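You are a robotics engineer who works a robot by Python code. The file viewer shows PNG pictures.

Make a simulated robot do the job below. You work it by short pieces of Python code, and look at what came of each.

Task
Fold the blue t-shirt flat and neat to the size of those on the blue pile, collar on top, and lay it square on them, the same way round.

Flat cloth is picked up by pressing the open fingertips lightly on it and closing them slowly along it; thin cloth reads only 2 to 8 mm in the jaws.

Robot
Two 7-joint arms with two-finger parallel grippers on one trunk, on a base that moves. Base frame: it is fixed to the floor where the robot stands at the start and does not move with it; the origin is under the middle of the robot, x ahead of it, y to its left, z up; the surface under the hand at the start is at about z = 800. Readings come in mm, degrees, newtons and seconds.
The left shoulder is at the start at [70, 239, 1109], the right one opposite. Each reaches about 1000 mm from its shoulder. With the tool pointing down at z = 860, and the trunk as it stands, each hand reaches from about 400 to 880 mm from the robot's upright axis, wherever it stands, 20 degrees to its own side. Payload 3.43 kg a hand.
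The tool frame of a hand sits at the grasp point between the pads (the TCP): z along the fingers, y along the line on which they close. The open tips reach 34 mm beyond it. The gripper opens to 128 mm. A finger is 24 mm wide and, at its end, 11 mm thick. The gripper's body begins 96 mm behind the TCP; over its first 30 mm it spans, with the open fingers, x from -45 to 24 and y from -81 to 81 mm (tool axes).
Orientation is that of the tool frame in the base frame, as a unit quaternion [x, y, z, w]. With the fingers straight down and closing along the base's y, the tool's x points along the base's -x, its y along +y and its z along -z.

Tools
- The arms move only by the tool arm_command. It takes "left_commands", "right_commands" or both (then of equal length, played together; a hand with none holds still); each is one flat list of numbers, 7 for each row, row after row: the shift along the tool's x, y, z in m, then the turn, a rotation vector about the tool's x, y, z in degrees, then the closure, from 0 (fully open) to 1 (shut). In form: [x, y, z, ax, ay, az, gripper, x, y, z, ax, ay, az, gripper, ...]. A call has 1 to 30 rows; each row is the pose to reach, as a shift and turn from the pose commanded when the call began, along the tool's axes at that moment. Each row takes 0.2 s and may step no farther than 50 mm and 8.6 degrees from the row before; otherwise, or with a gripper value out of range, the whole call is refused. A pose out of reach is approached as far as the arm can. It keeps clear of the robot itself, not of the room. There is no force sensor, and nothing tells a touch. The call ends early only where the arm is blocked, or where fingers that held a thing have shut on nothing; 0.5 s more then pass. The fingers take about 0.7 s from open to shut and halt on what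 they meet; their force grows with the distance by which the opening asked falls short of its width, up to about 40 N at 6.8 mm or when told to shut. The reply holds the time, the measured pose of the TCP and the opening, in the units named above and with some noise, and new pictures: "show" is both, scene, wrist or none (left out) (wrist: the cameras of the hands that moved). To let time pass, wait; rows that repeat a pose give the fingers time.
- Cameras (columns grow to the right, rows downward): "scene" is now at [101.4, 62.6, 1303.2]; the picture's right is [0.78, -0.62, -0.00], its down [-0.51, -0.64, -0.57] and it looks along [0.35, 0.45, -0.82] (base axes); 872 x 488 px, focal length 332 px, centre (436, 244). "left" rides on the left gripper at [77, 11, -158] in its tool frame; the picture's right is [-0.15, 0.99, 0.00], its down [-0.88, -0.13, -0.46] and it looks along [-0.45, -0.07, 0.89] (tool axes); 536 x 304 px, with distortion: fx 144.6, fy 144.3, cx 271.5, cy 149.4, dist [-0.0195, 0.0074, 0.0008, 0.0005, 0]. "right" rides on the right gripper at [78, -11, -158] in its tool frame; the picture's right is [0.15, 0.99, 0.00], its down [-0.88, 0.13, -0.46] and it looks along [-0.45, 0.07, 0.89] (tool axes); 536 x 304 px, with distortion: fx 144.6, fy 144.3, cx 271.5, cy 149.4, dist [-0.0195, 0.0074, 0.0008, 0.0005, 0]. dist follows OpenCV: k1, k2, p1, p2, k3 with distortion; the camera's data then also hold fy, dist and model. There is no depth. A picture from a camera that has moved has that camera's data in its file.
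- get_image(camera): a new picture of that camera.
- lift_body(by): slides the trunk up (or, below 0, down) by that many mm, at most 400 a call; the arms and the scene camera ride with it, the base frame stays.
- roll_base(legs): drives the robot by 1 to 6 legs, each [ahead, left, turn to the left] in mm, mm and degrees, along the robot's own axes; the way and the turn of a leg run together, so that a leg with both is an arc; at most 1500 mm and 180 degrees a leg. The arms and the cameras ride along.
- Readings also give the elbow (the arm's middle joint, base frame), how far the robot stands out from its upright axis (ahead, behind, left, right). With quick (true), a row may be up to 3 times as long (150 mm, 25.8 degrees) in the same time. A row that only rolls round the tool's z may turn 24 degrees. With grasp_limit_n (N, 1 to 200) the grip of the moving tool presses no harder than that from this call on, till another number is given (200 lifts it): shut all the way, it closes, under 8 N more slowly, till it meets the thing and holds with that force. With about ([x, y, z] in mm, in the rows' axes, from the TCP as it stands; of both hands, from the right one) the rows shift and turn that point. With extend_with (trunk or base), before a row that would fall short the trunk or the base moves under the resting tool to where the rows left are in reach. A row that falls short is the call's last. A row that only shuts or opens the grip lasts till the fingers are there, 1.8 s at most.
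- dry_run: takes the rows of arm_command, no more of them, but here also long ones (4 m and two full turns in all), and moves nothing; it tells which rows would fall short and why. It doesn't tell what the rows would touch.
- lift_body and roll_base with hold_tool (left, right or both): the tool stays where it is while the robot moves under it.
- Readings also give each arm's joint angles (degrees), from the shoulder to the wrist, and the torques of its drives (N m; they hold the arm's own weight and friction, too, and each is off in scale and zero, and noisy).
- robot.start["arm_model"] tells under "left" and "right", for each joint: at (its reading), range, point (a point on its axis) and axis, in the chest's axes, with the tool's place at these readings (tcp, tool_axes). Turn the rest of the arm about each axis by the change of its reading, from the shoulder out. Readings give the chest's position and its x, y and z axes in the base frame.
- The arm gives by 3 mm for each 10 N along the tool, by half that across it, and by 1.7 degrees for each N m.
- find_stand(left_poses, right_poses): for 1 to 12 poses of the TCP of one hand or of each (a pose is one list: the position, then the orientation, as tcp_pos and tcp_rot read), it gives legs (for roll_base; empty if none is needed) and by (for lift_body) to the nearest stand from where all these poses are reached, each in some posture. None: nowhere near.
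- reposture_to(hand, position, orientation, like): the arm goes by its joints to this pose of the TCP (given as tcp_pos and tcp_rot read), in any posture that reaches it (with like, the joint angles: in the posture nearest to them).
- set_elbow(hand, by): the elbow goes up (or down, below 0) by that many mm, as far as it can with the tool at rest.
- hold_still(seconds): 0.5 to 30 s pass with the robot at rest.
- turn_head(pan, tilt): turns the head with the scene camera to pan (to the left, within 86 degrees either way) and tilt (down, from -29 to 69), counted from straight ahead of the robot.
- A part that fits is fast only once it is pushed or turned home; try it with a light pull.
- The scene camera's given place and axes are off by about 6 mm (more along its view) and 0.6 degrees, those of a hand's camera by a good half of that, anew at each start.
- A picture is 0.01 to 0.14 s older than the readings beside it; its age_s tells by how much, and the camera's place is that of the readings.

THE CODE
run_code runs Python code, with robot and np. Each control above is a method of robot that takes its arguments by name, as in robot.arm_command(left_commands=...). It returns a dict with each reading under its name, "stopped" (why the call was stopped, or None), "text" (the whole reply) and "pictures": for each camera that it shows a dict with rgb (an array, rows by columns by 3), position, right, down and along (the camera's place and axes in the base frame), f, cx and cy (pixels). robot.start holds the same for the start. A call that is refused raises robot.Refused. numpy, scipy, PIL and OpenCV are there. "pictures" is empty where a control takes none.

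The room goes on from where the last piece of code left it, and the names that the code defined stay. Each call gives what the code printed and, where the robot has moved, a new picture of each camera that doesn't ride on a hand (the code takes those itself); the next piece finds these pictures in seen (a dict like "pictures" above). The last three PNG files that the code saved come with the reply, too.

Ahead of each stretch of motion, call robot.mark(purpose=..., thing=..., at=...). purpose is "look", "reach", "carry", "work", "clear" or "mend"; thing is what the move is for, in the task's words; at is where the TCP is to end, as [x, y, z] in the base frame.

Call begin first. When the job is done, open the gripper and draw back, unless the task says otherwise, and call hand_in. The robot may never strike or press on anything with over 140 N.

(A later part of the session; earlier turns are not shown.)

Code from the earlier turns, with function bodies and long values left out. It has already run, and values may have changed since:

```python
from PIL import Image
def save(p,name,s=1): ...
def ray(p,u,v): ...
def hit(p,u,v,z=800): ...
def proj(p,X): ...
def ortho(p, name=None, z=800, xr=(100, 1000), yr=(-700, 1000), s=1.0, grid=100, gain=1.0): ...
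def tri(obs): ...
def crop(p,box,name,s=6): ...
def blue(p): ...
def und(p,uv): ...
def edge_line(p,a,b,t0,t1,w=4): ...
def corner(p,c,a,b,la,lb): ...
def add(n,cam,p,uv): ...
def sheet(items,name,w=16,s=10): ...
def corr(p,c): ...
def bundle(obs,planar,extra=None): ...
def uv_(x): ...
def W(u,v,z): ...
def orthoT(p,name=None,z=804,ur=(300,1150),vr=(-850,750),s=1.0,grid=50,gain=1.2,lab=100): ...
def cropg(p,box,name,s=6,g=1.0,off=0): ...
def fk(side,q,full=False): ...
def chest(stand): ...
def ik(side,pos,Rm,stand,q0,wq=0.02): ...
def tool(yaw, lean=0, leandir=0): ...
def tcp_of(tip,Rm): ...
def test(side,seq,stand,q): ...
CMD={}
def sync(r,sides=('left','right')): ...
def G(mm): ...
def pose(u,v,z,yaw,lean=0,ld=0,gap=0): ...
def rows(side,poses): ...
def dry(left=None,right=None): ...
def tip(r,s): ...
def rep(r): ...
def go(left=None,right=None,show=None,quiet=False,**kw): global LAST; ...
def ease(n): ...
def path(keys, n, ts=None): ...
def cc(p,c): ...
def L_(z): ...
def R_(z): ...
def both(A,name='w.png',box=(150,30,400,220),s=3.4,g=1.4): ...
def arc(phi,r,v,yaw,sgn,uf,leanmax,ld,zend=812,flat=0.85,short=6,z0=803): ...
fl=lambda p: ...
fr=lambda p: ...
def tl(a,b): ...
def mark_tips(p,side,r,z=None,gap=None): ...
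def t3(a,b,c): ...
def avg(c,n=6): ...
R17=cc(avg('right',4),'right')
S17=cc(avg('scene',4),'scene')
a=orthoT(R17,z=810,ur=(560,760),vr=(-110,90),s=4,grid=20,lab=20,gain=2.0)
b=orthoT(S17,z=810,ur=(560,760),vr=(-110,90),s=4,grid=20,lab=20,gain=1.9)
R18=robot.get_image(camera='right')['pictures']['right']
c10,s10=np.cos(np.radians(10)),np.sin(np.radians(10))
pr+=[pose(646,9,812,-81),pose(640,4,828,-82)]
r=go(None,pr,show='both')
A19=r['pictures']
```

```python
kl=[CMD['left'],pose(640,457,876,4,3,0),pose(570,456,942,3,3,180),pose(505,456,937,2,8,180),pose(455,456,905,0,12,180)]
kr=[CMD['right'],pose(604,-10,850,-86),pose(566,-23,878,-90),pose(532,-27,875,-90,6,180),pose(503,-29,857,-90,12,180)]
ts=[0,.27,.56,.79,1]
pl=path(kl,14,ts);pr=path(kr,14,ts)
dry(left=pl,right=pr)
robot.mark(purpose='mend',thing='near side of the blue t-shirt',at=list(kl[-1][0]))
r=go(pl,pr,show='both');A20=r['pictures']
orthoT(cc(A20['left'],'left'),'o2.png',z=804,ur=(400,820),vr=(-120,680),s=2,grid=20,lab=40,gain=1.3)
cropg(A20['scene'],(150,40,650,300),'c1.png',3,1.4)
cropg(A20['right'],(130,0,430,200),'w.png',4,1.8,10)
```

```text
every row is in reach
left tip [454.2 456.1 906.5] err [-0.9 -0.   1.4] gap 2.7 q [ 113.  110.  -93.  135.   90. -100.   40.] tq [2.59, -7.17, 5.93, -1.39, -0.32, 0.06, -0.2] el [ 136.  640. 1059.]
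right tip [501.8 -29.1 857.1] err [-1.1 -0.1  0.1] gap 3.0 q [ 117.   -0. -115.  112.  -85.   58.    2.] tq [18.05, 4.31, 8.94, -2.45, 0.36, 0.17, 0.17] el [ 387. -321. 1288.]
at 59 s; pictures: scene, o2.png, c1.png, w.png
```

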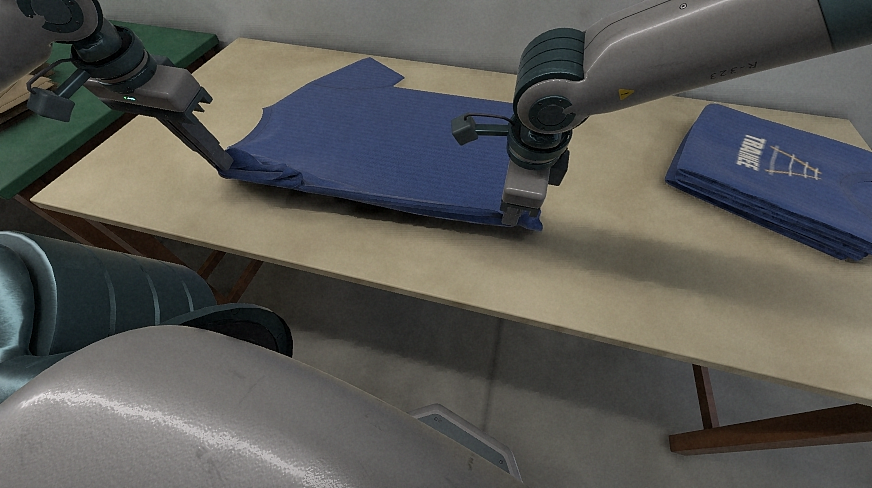

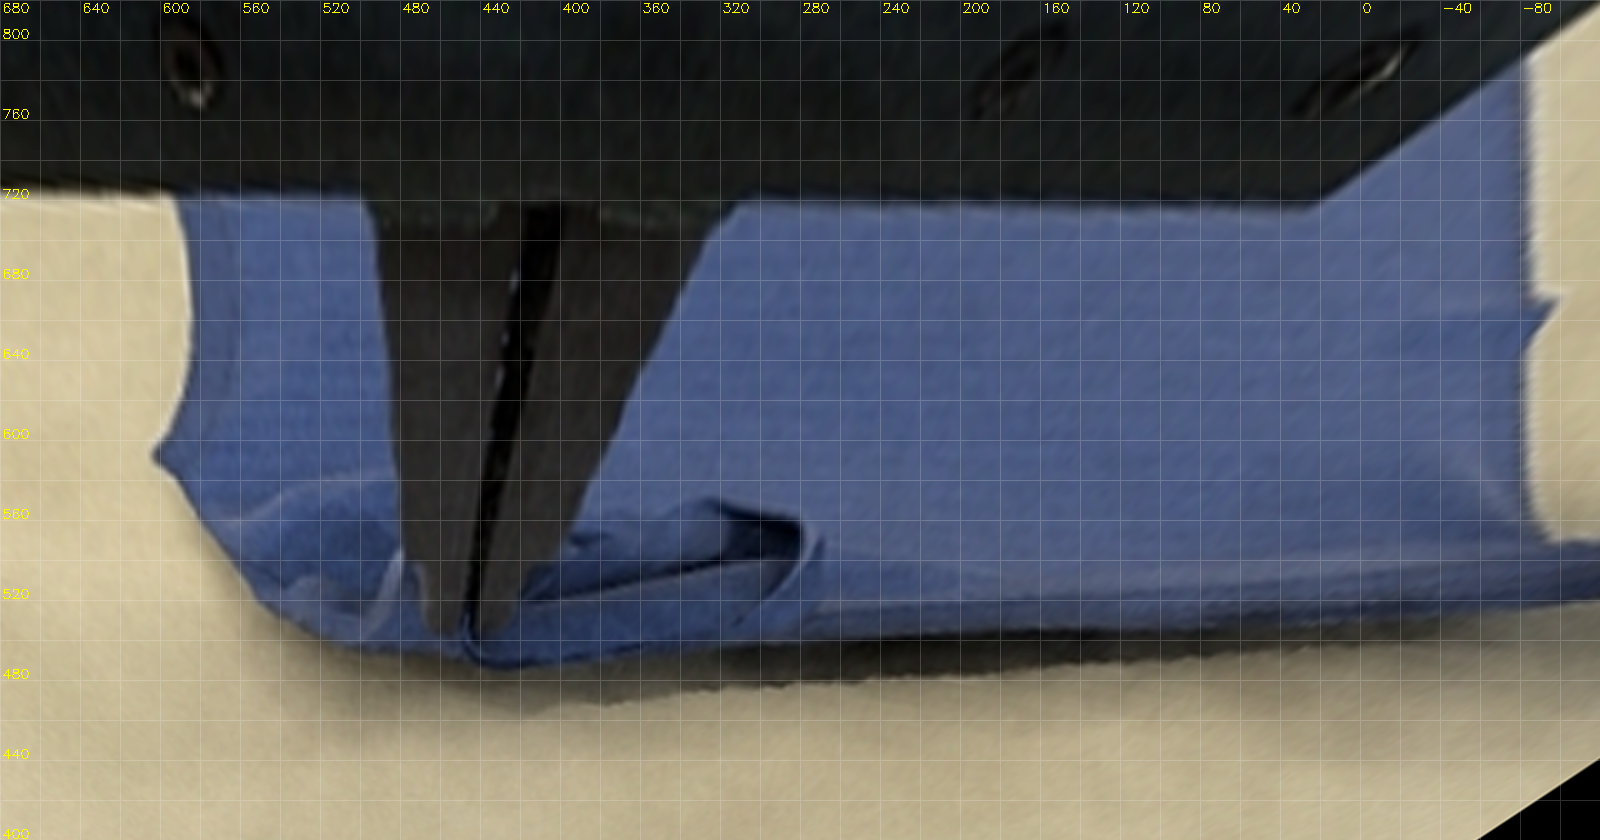

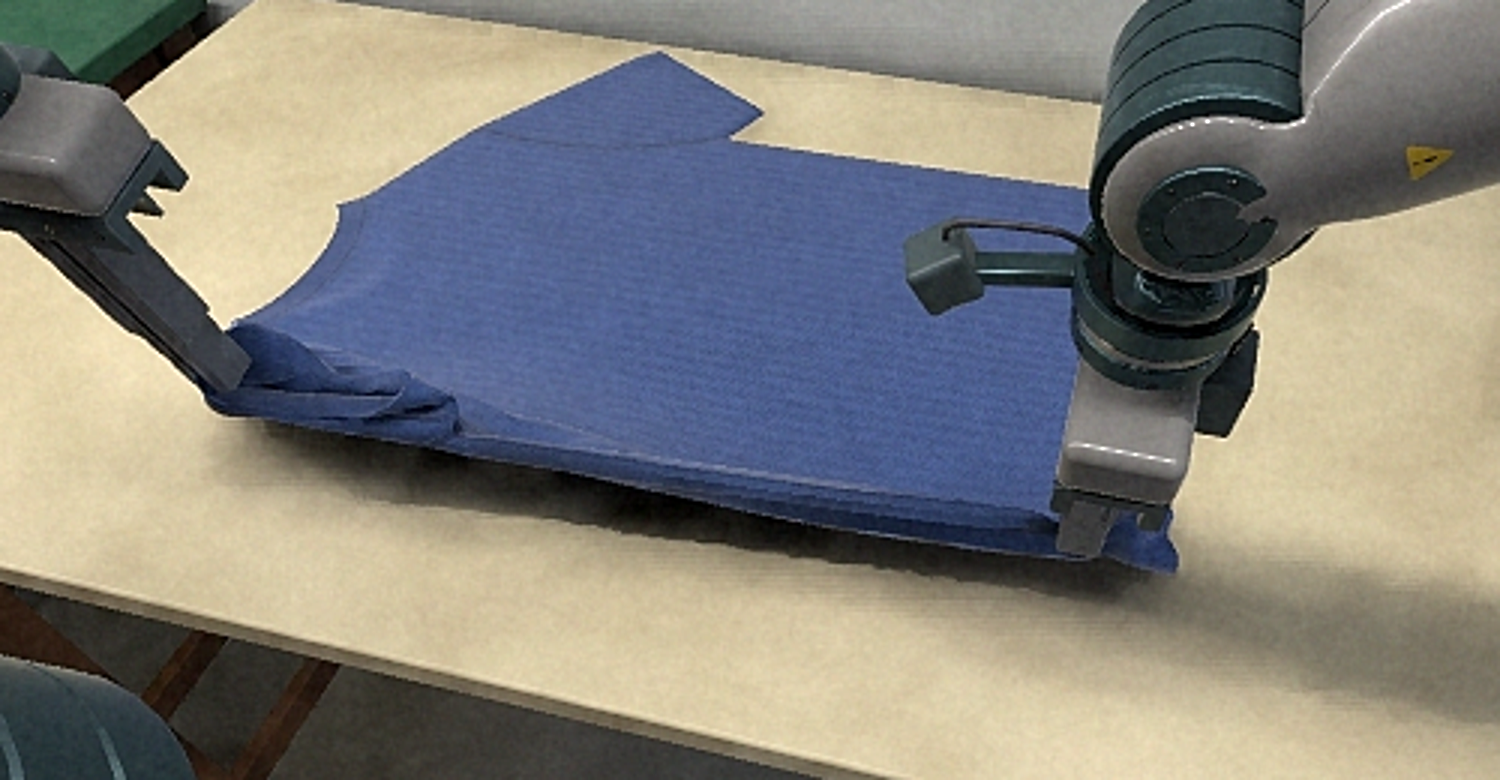

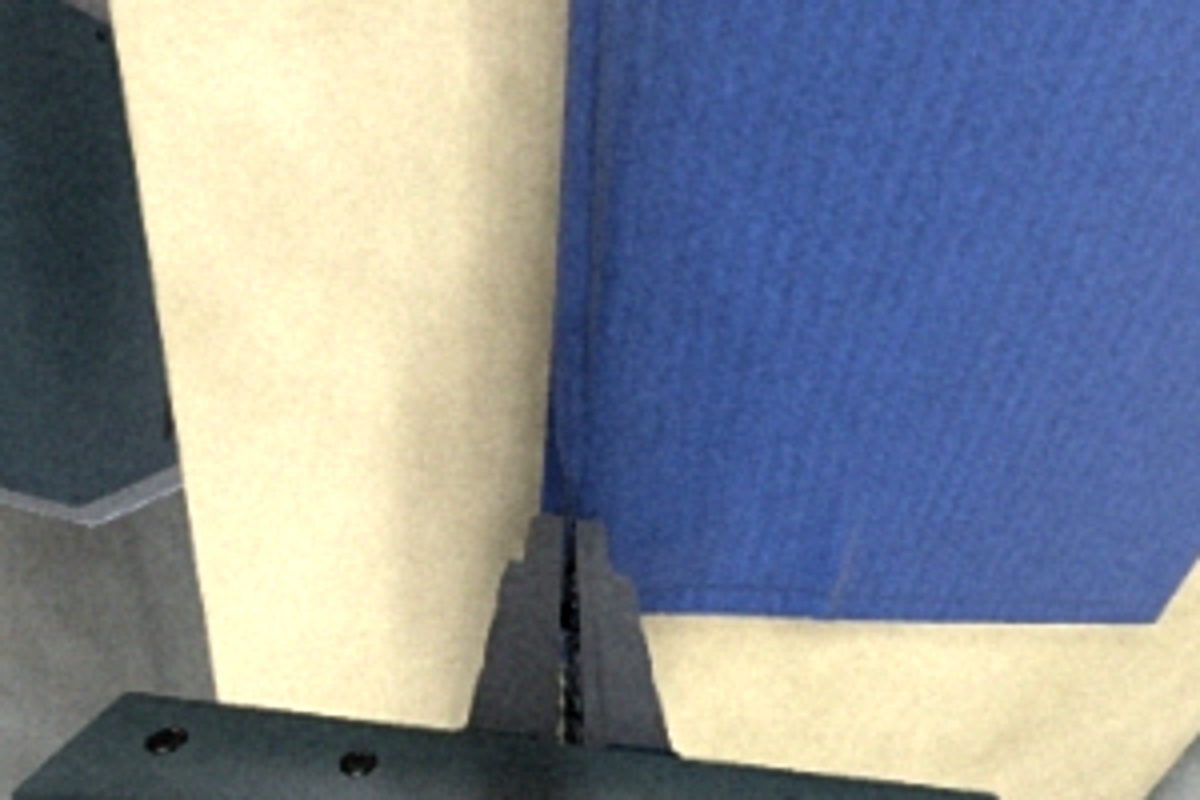

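```python
S20=cc(A20['scene'],'scene');R20=cc(A20['right'],'right');L20=cc(A20['left'],'left')
orthoT(S20,'o1.png',z=803.5,ur=(450,1100),vr=(-150,700),s=1.7,lab=50,gain=1.4)
orthoT(R20,'o2.png',z=803.5,ur=(440,1000),vr=(-140,200),s=2,grid=20,lab=40,gain=1.4)
for n,p,c,a,b,la,lb in [('pf',S20,(394,87),(500,100),(405,78),60,11),('sf',S20,(405,78),(394,87),(372,58),11,28),('hf',R20,(419,156),(350,155),(430,140),40,25)]:
    print(n,uv_(hit(p,*corner(p,c,a,b,la,lb),z=803.5)).round(1))
print('table edge',uv_(hit(S20,240,38.7,z=801)).round())
```

```text
pf [923.2 329.4 803.5]
sf [975.8 309.2 803.5]
hf [927.  -79.5 803.5]
table edge [1061.  879.  801.]
at 59 s; pictures: o1.png, o2.png
```

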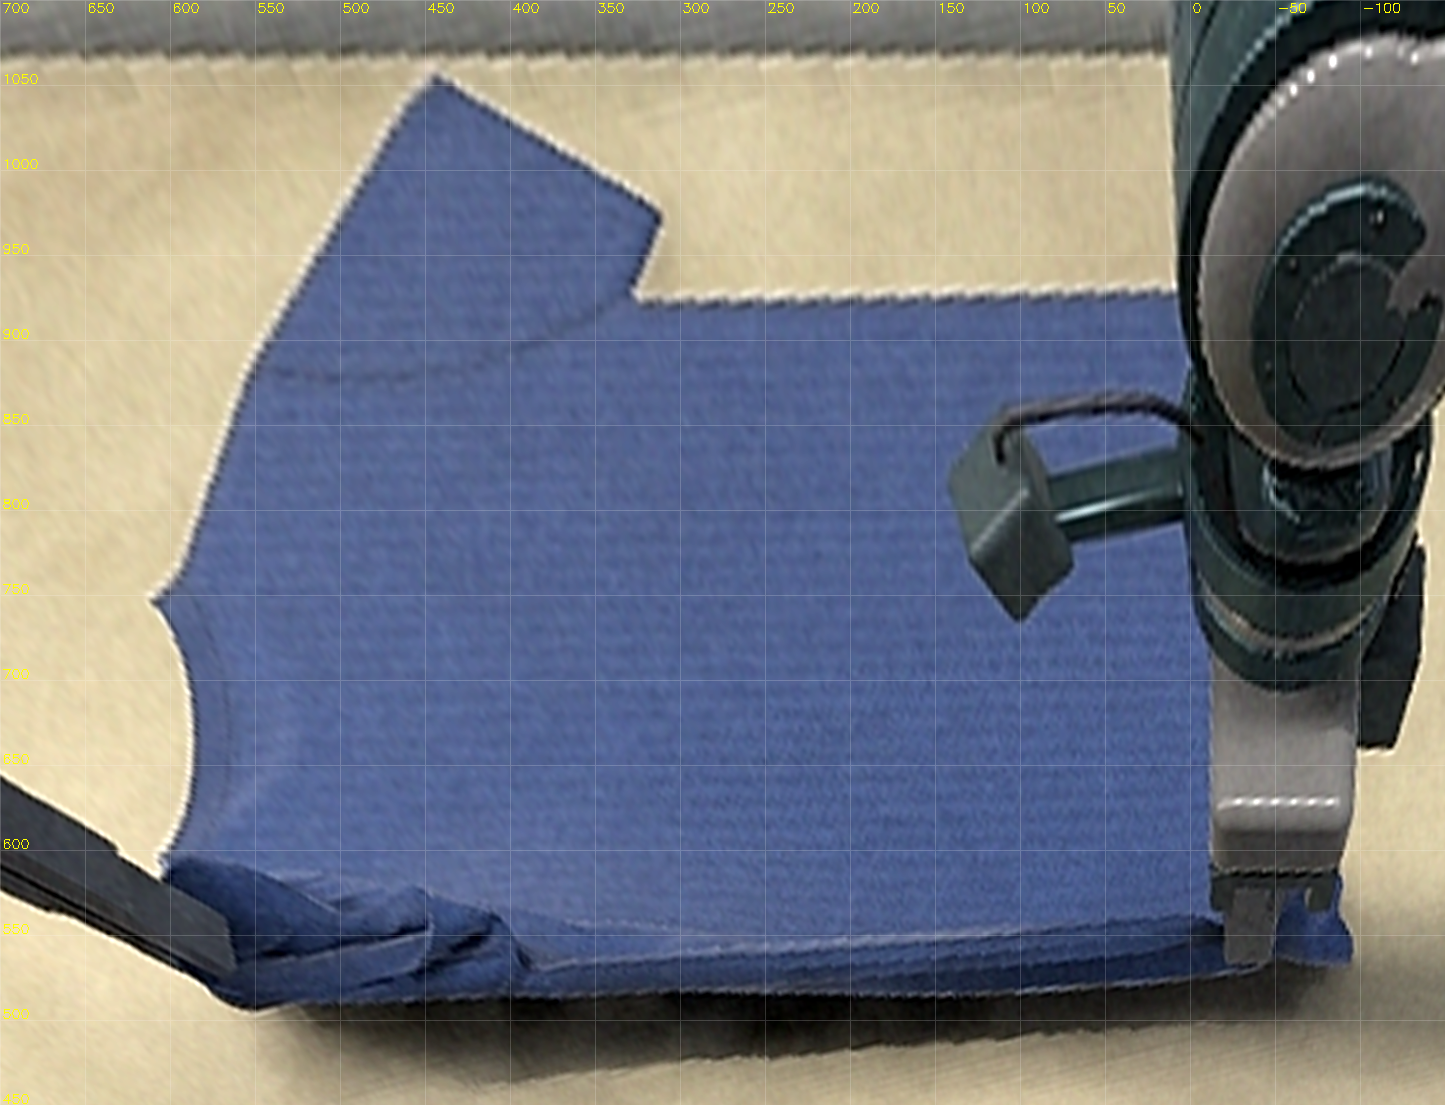

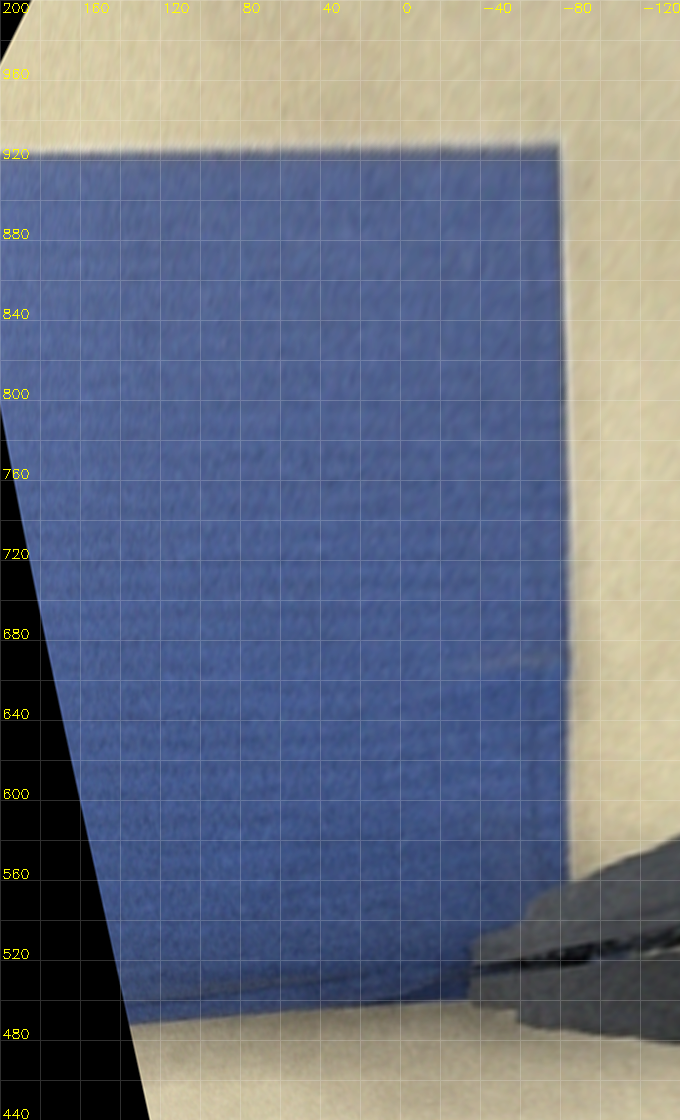

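```python
kl=[CMD['left'],pose(497,458,927,2,12,180),pose(540,460,937,4,12,180),pose(605,461,890,6,11,180),pose(650,461,850,8,10,180)]
kr=[CMD['right'],pose(524,-26,869,-90,5,180),pose(546,-24,874,-90,3,0),pose(580,-23,849,-90,13,0),pose(603,-23,829,-90,20,0)]
ts=[0,.22,.44,.76,1]
pl=path(kl,12,ts);pr=path(kr,12,ts)
dry(left=pl+[pose(686,461,818,8,10,180)],right=pr+[pose(620,-23,813,-90,24,0)])
robot.mark(purpose='work',thing='fold the near side of the blue t-shirt inward',at=list(pose(686,461,818,8,10,180)[0]))
r=go(pl,pr,show='both');A21=r['pictures']
cropg(A21['left'],(100,0,450,220),'w.png',4,1.7)
cropg(A21['scene'],(150,40,650,300),'c1.png',3,1.4)
orthoT(cc(A21['scene'],'scene'),'o1.png',z=805,ur=(480,980),vr=(-150,700),s=1.8,lab=50,gain=1.4)
```

```text
every row is in reach
left tip [648.8 461.3 851.9] err [-1.2  0.3  1.9] gap 2.7 q [100.  87. -98. 104.  85. -83.  40.] tq [13.82, -3.44, 6.95, -1.26, -0.4, 0.28, -0.15] el [ 294.  610. 1111.]
right tip [602.4 -23.5 829.8] err [-0.8 -0.7  0.9] gap 3.0 q [  98.  -13. -111.   51.  -56.   91.  -46.] tq [23.4, 1.7, 8.09, -3.31, 0.69, 0.16, -0.01] el [ 431. -238. 1149.]
at 62 s; pictures: scene, w.png, c1.png, o1.png
```

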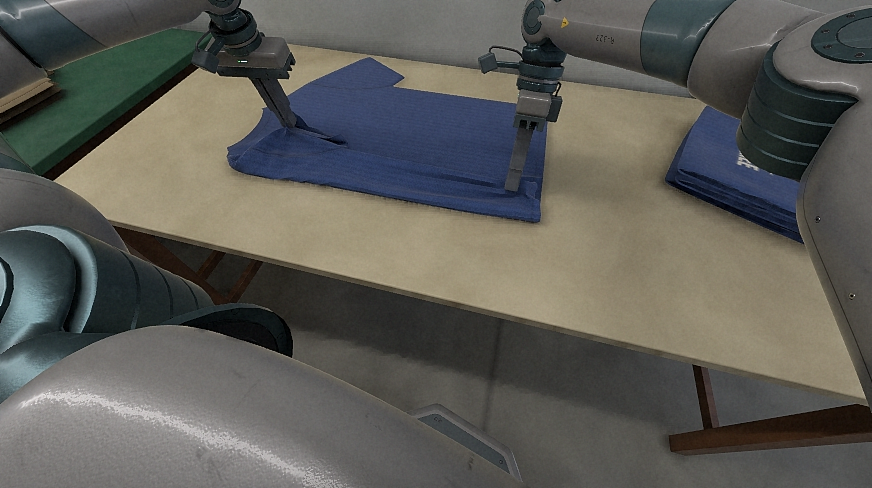

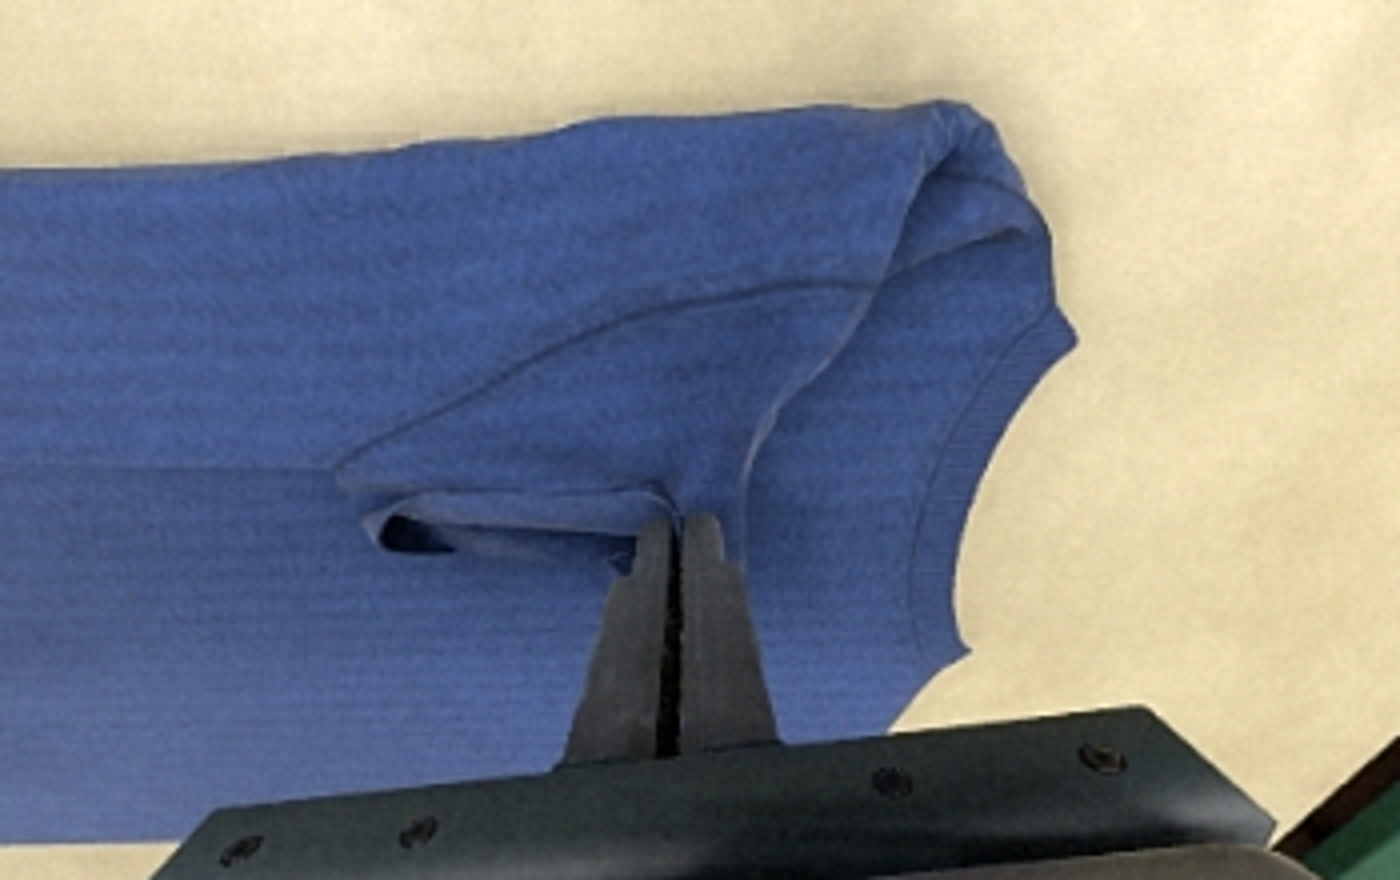

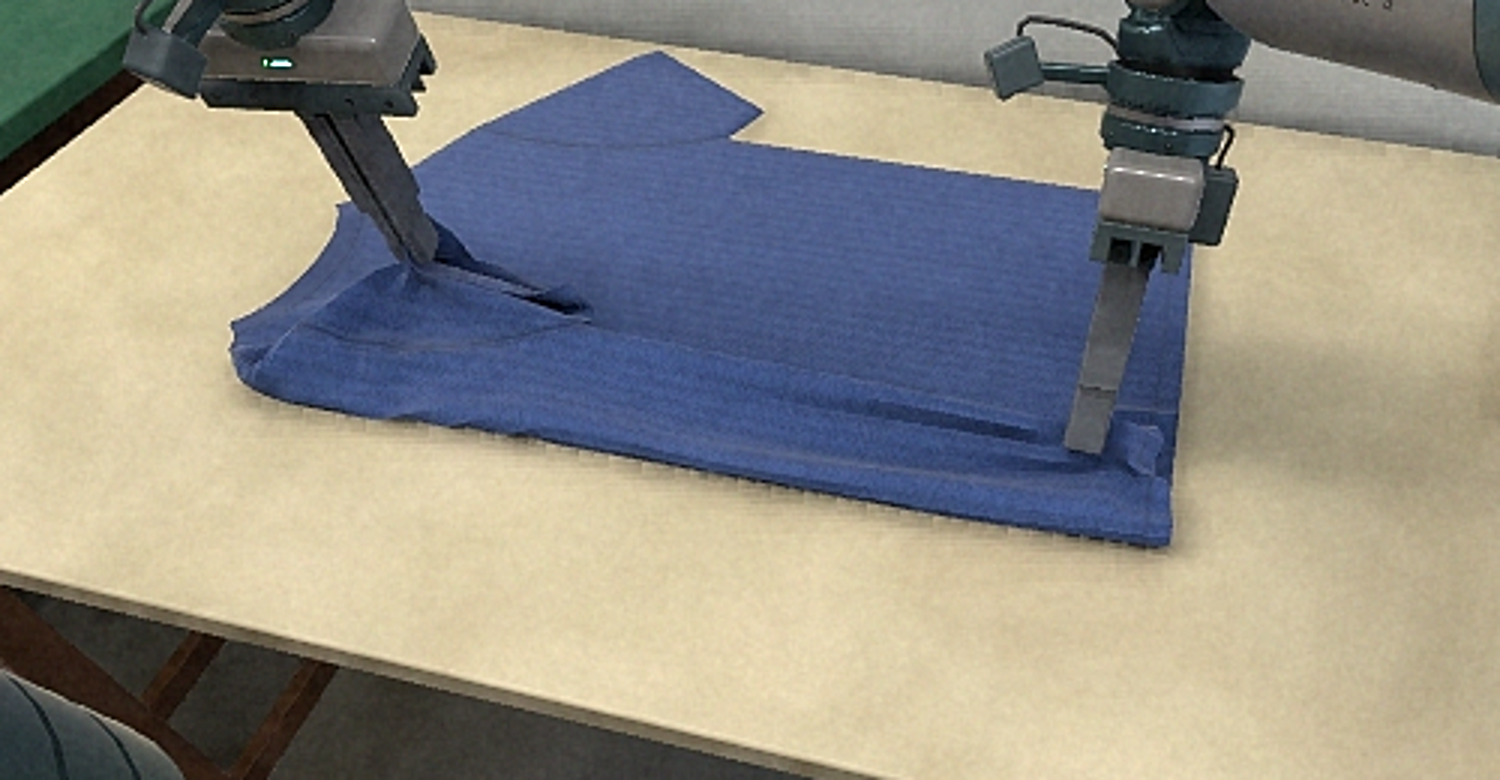

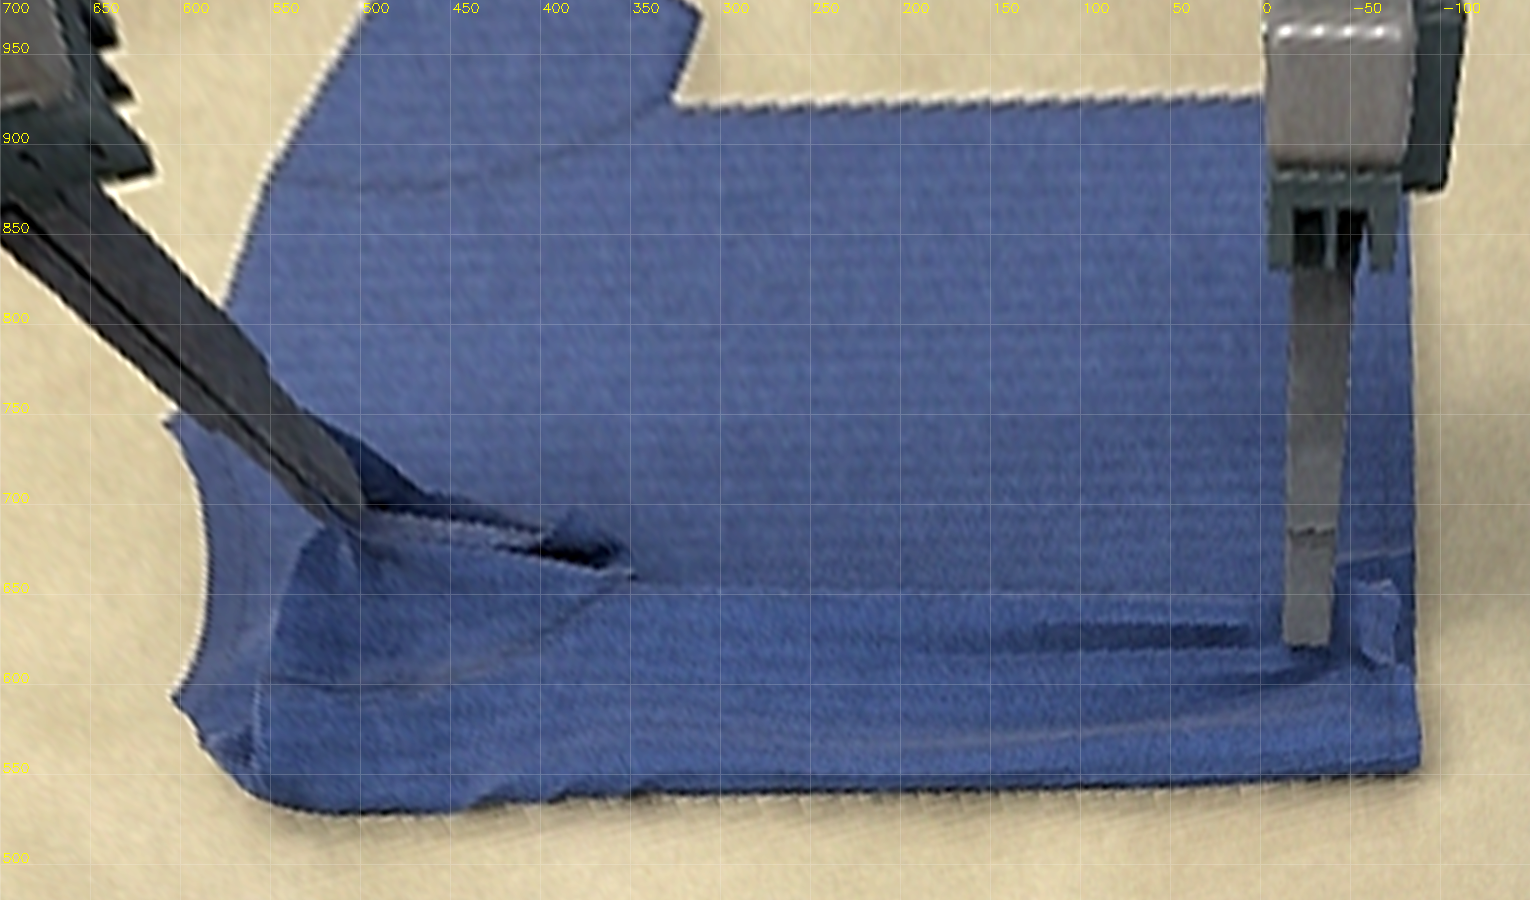

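```python
pl=[pose(668,459,836,8,10,180),pose(684,456,824,8,10,180),pose(694,454,819,8,10,180),pose(696,454,818,8,10,180)]
pr=[pose(610,-24,821,-90,22,0),pose(615,-25,815,-90,23,0),pose(617,-26,813,-90,23,0),pose(617,-26,813,-90,23,0)]
r=go(pl,pr,quiet=True)
robot.mark(purpose='clear',thing='near side of the blue t-shirt',at=list(pose(680,-26,880,-90)[0]))
pl=[pose(696,454,818,8,10,180,20),pose(696,454,820,8,10,180,40),pose(696,454,824,8,10,180,50),pose(696,454,835,8,10,180,50),pose(696,454,852,8,10,180,50),pose(696,454,866,8,10,180,50)]
pr=[pose(622,-26,816,-90,18,0,16),pose(632,-26,818,-90,11,0,36),pose(644,-26,819,-90,4,0,56),pose(658,-26,826,-90,0,0,56),pose(672,-26,850,-90,0,0,56),pose(680,-26,880,-90,0,0,56)]
r=go(pl,pr,show='both');A22=r['pictures']
cropg(A22['left'],(130,0,430,200),'w.png',4.6,1.8) if False else None
Image.fromarray(np.hstack([cropg(A22['left'],(170,0,420,190),None,4,1.8),cropg(A22['right'],(170,0,350,190),None,4,1.8)])).save('w.png')
cropg(A22['scene'],(200,60,450,200),'c1.png',6,1.5)
orthoT(cc(A22['scene'],'scene'),'o1.png',z=805,ur=(480,980),vr=(-150,700),s=1.8,lab=50,gain=1.4)
```

```text
left tip [695.6 454.2 867.9] err [-0.5  0.1  1.9] gap 50.2 q [ 105.   81. -103.   96.   87.  -83.   38.] tq [17.72, -5.61, 7.49, -1.34, -0.02, 0.19, -0.16] el [ 334.  591. 1126.]
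right tip [678.5 -27.  880.6] err [-1.5 -1.   0.6] gap 55.9 q [ 105.  -11. -111.   57.  -64.   79.  -43.] tq [24.04, 2.92, 9.03, -3.67, 0.76, 0.14, 0.07] el [ 423. -250. 1204.]
at 66 s; pictures: scene, w.png, c1.png, o1.png
```

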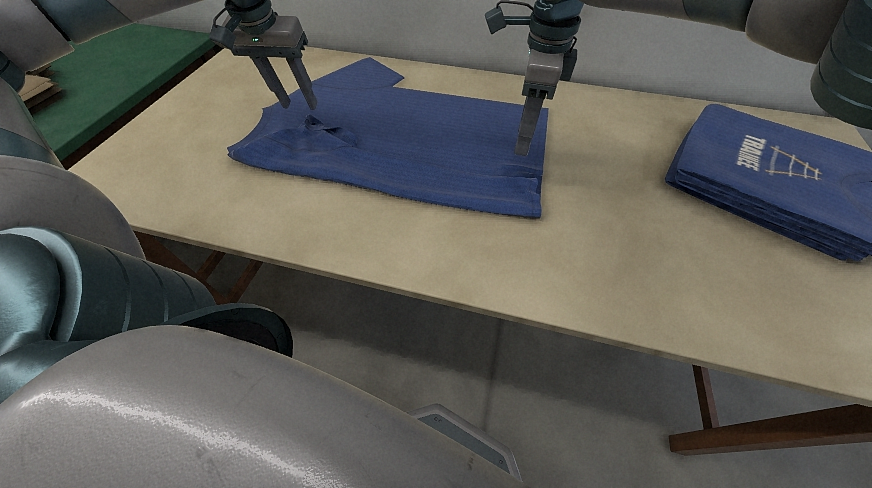

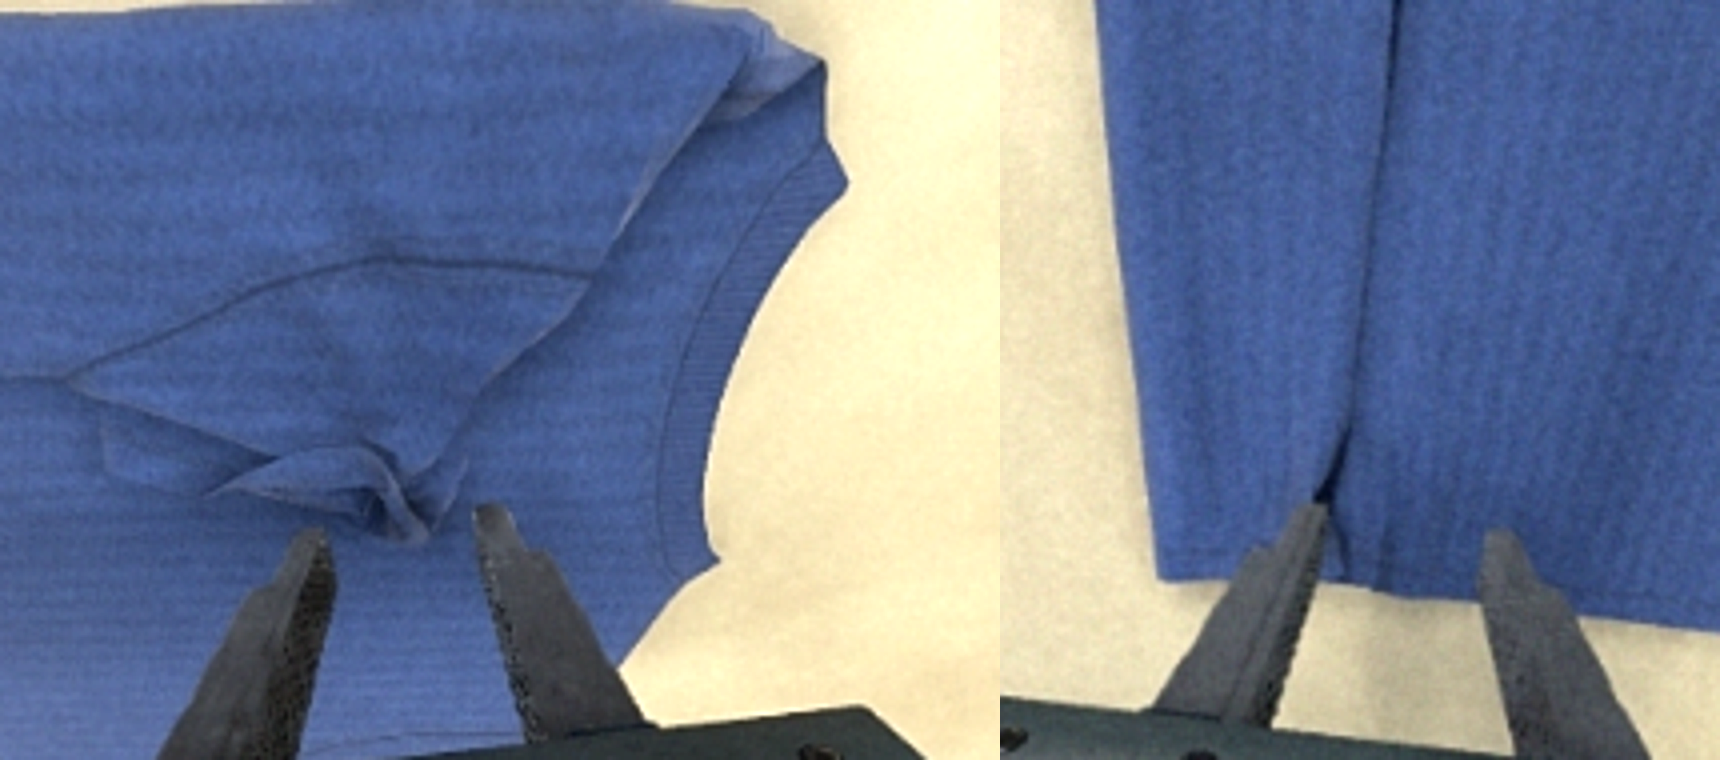

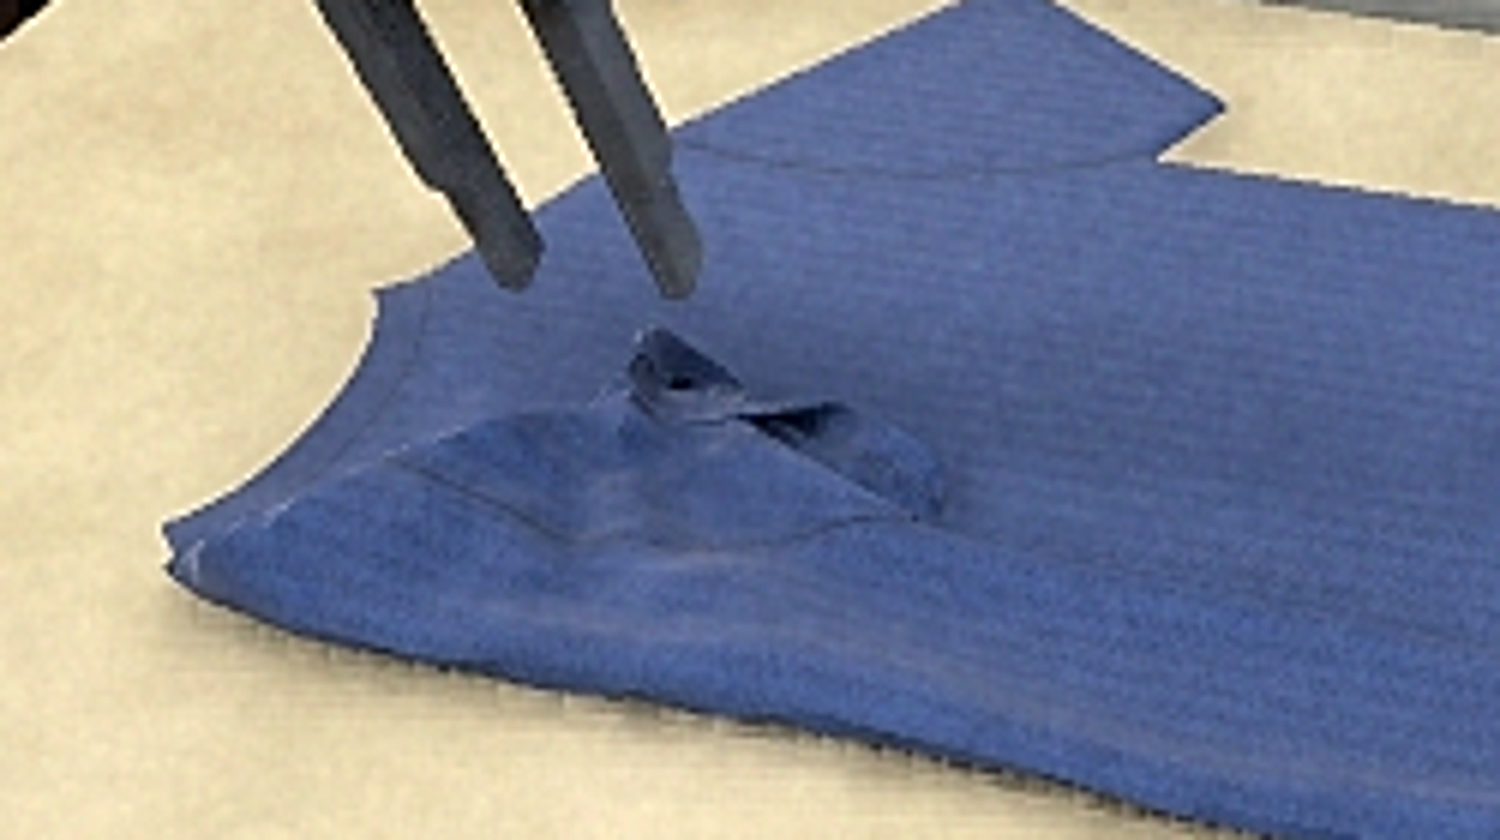

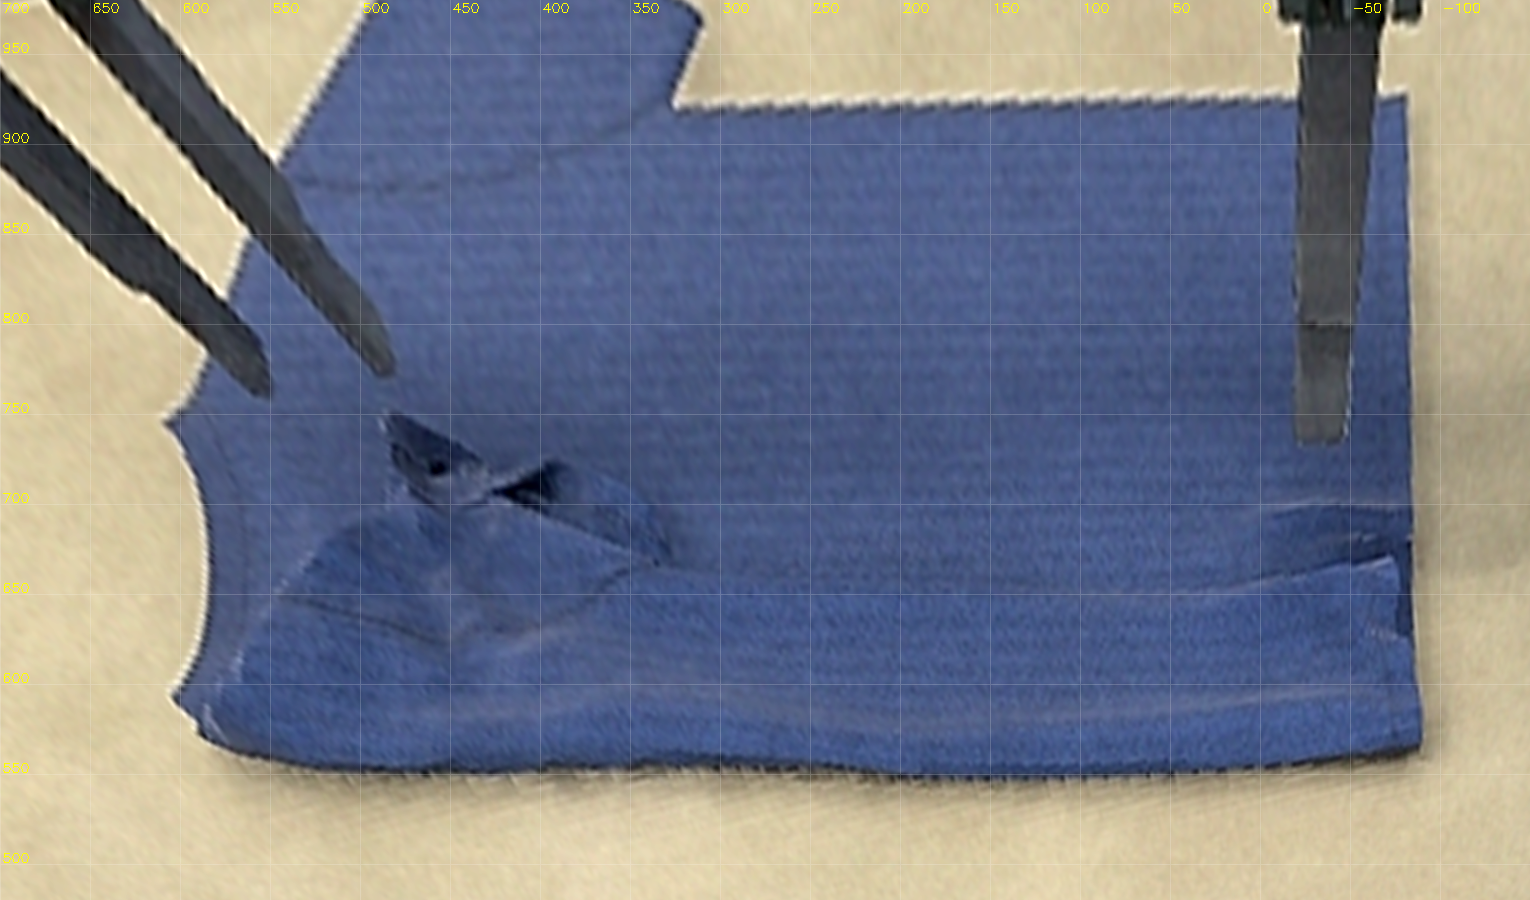

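```python
L22=cc(avg('left',8),'left');S22=cc(avg('scene',8),'scene')
cropg(L22,(210,95,310,150),'w.png',14,2.8,15)
cropg(S22,(285,100,365,150),'c1.png',16,2.5,15)
a=orthoT(L22,z=812,ur=(620,780),vr=(320,520),s=4,grid=20,lab=20,gain=2.1);b=orthoT(S22,z=812,ur=(620,780),vr=(320,520),s=4,grid=20,lab=20,gain=1.9)
Image.fromarray(np.hstack([a,b])).save('o1.png')
```

```text
at 66 s; pictures: w.png, c1.png, o1.png
```

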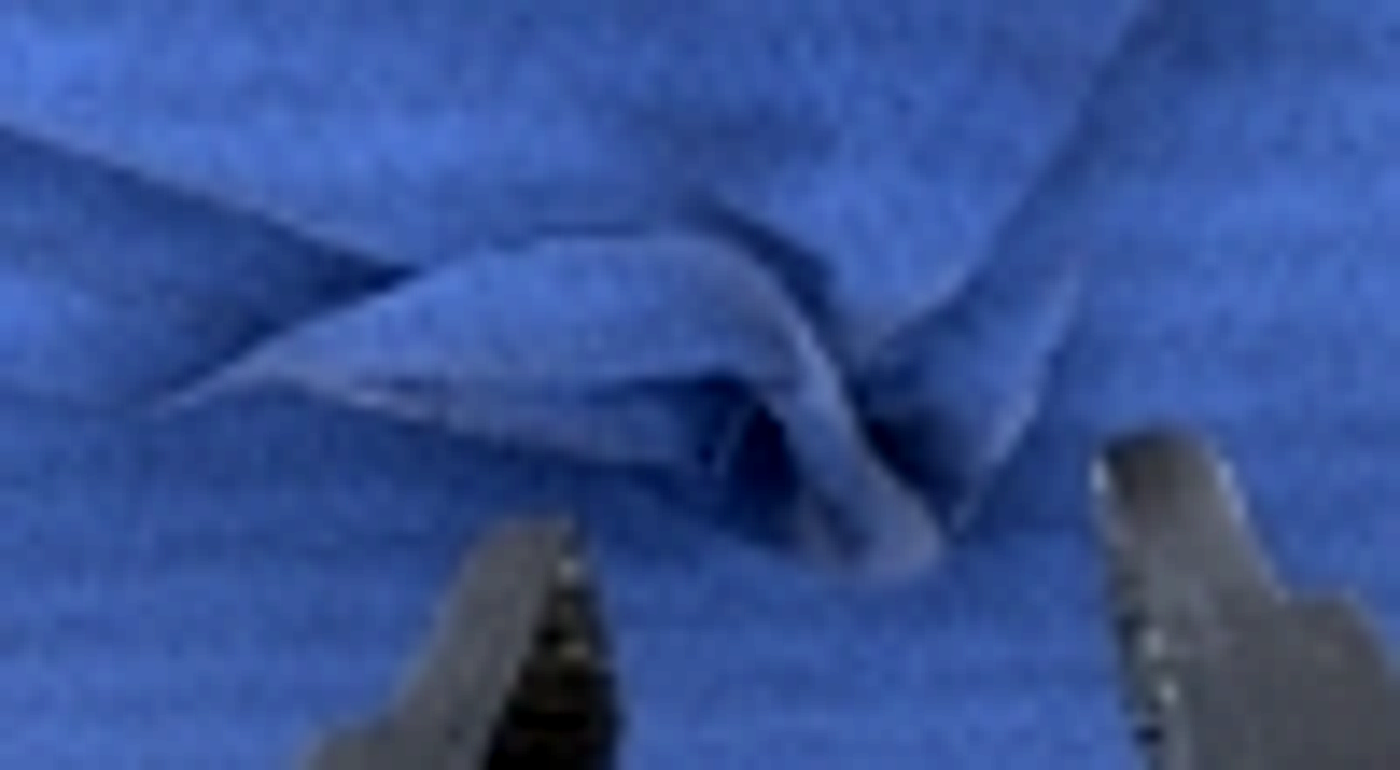

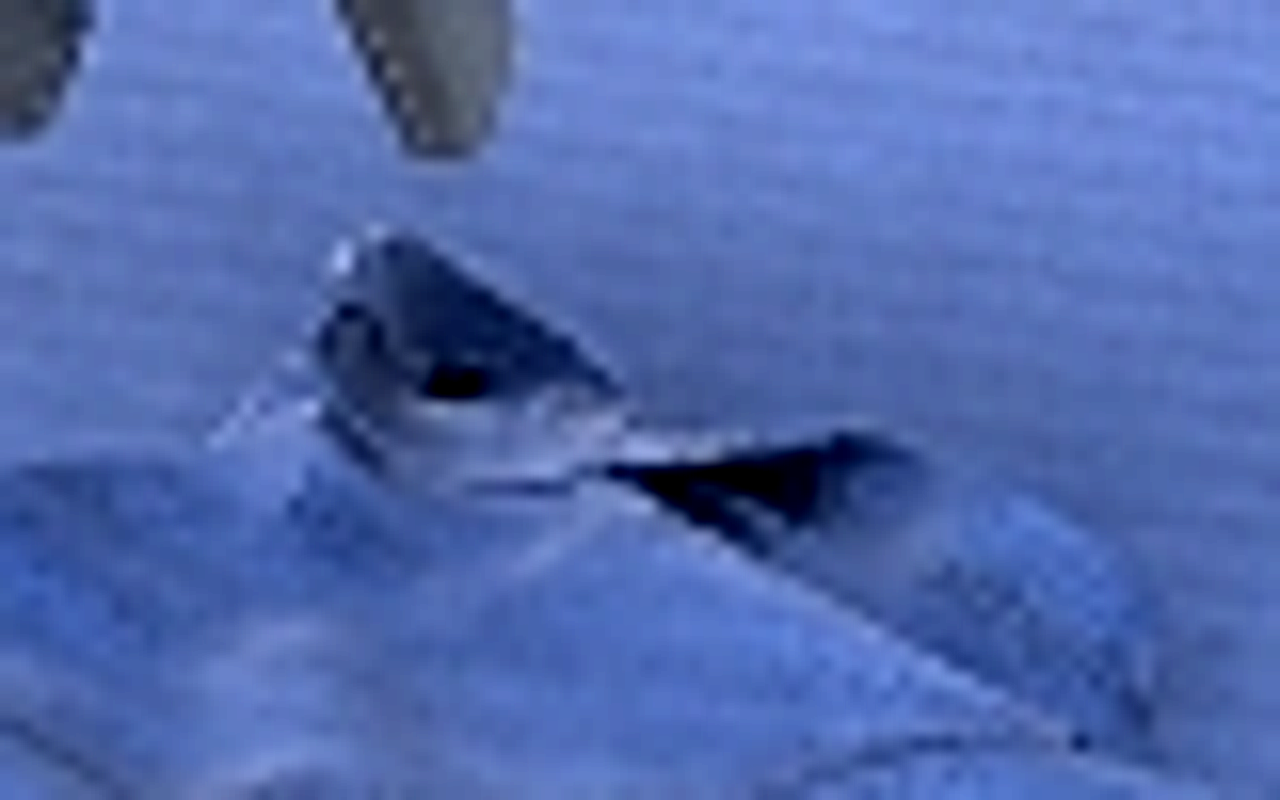

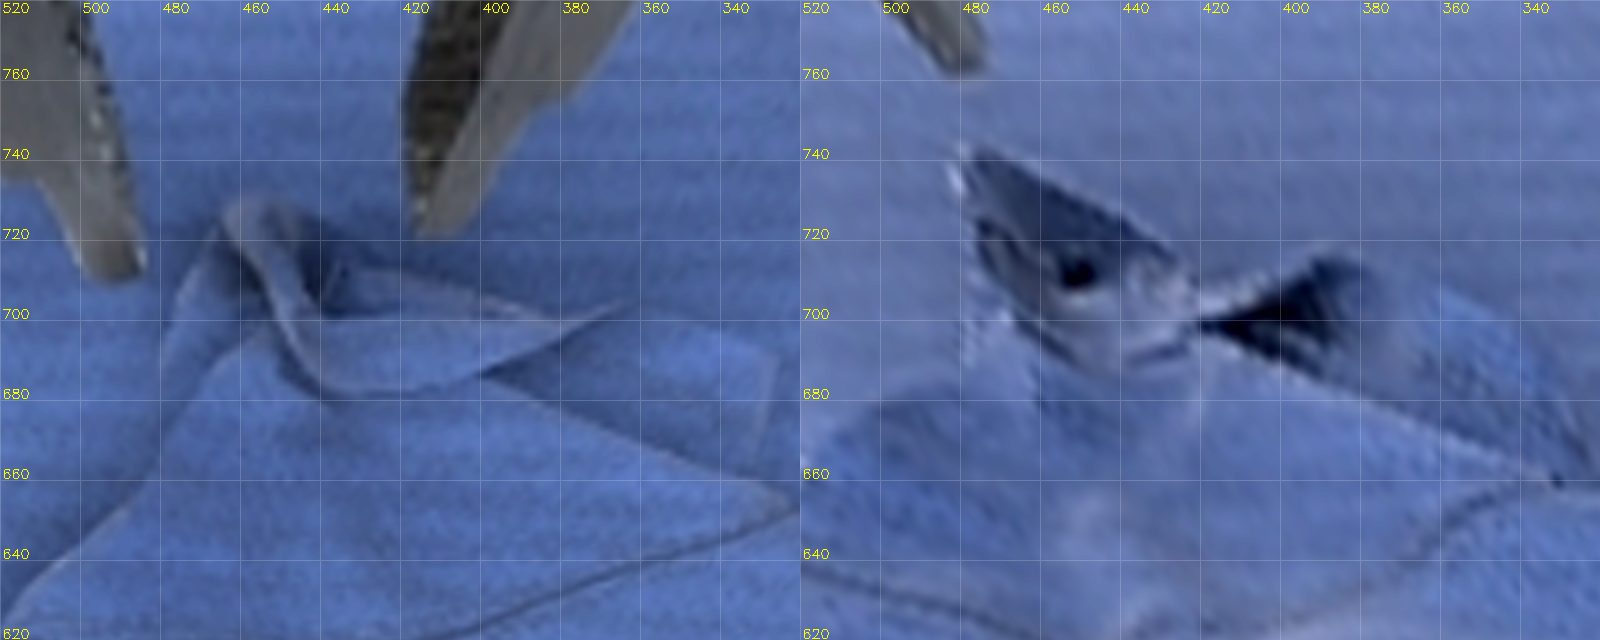

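```python
for a,b in [((905,570),(385,238)),((800,380),(345,320)),((715,240),(420,480)),((160,410),(900,452)),((860,370),(305,420)),((715,470),(590,360))]:
    Xx,e=tri([(L22,210+a[0]/14-.5,95+a[1]/14-.5),(S22,285+b[0]/16-.5,100+b[1]/16-.5)]);print(uv_(Xx).round(),e)
print(tip(r,'left'),uv_(CMD['left'][0]+34*CMD['left'][1][:,2]))
```

```text
[718. 459. 830.] [array([ 0., -0.]), array([-0., -0.])]
[688. 447. 839.] [array([-0. ,  0.1]), array([-0.1,  0. ])]
[679. 438. 821.] [array([-0.,  0.]), array([-0.,  0.])]
[697. 371. 825.] [array([ 0. , -0.1]), array([ 0., -0.])]
[690. 456. 823.] [array([ 1.5, -2.4]), array([ 1.4, -1.4])]
[716. 434. 813.] [array([-0.8,  1.5]), array([-0.9,  1. ])]
[695.61870772 454.21767907 867.94166425] [696. 454. 866.]
at 66 s; pictures: none, as the robot has not moved
```

```python
robot.mark(purpose='mend',thing='curled tip of the near sleeve',at=list(pose(740,449,842,10,5,0)[0]))
pl=[pose(692,450,850,12,6,180,44),pose(689,448,834,15,2,180,40),pose(688,448,826.5,15,0,0,40),pose(688,448,826.5,15,0,0,26),pose(688,448,826.5,15,0,0,13),pose(688,448,826.5,15,0,0,0),pose(688,448,826.5,15,0,0,0),pose(688,448,826.5,15,0,0,0)]
pl+=[pose(693,448,833,14,1,0),pose(705,448,840,13,3,0),pose(722,449,843,12,5,0)]
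r=go(pl,None,show='both');A23=r['pictures']
cropg(A23['left'],(150,20,400,190),'w.png',5,1.8)
cropg(A23['scene'],(200,60,450,200),'c1.png',6,1.5)
```

```text
left tip [720.6 449.4 845.5] err [-1.6  0.2  2.5] gap 2.2 q [ 100.   68. -104.   75.   96.  -91.   33.] tq [23.46, -3.51, 6.71, -1.95, -0.07, 0.19, -0.16] el [ 412.  536. 1133.]
right tip [677.8 -26.4 881. ] err [-2.2 -0.4  1. ] gap 55.9 q [ 105.  -11. -111.   57.  -64.   79.  -43.] tq [23.69, 4.19, 9.52, -3.7, 0.54, 0.09, 0.1] el [ 423. -250. 1205.]
at 70 s; pictures: scene, w.png, c1.png
```

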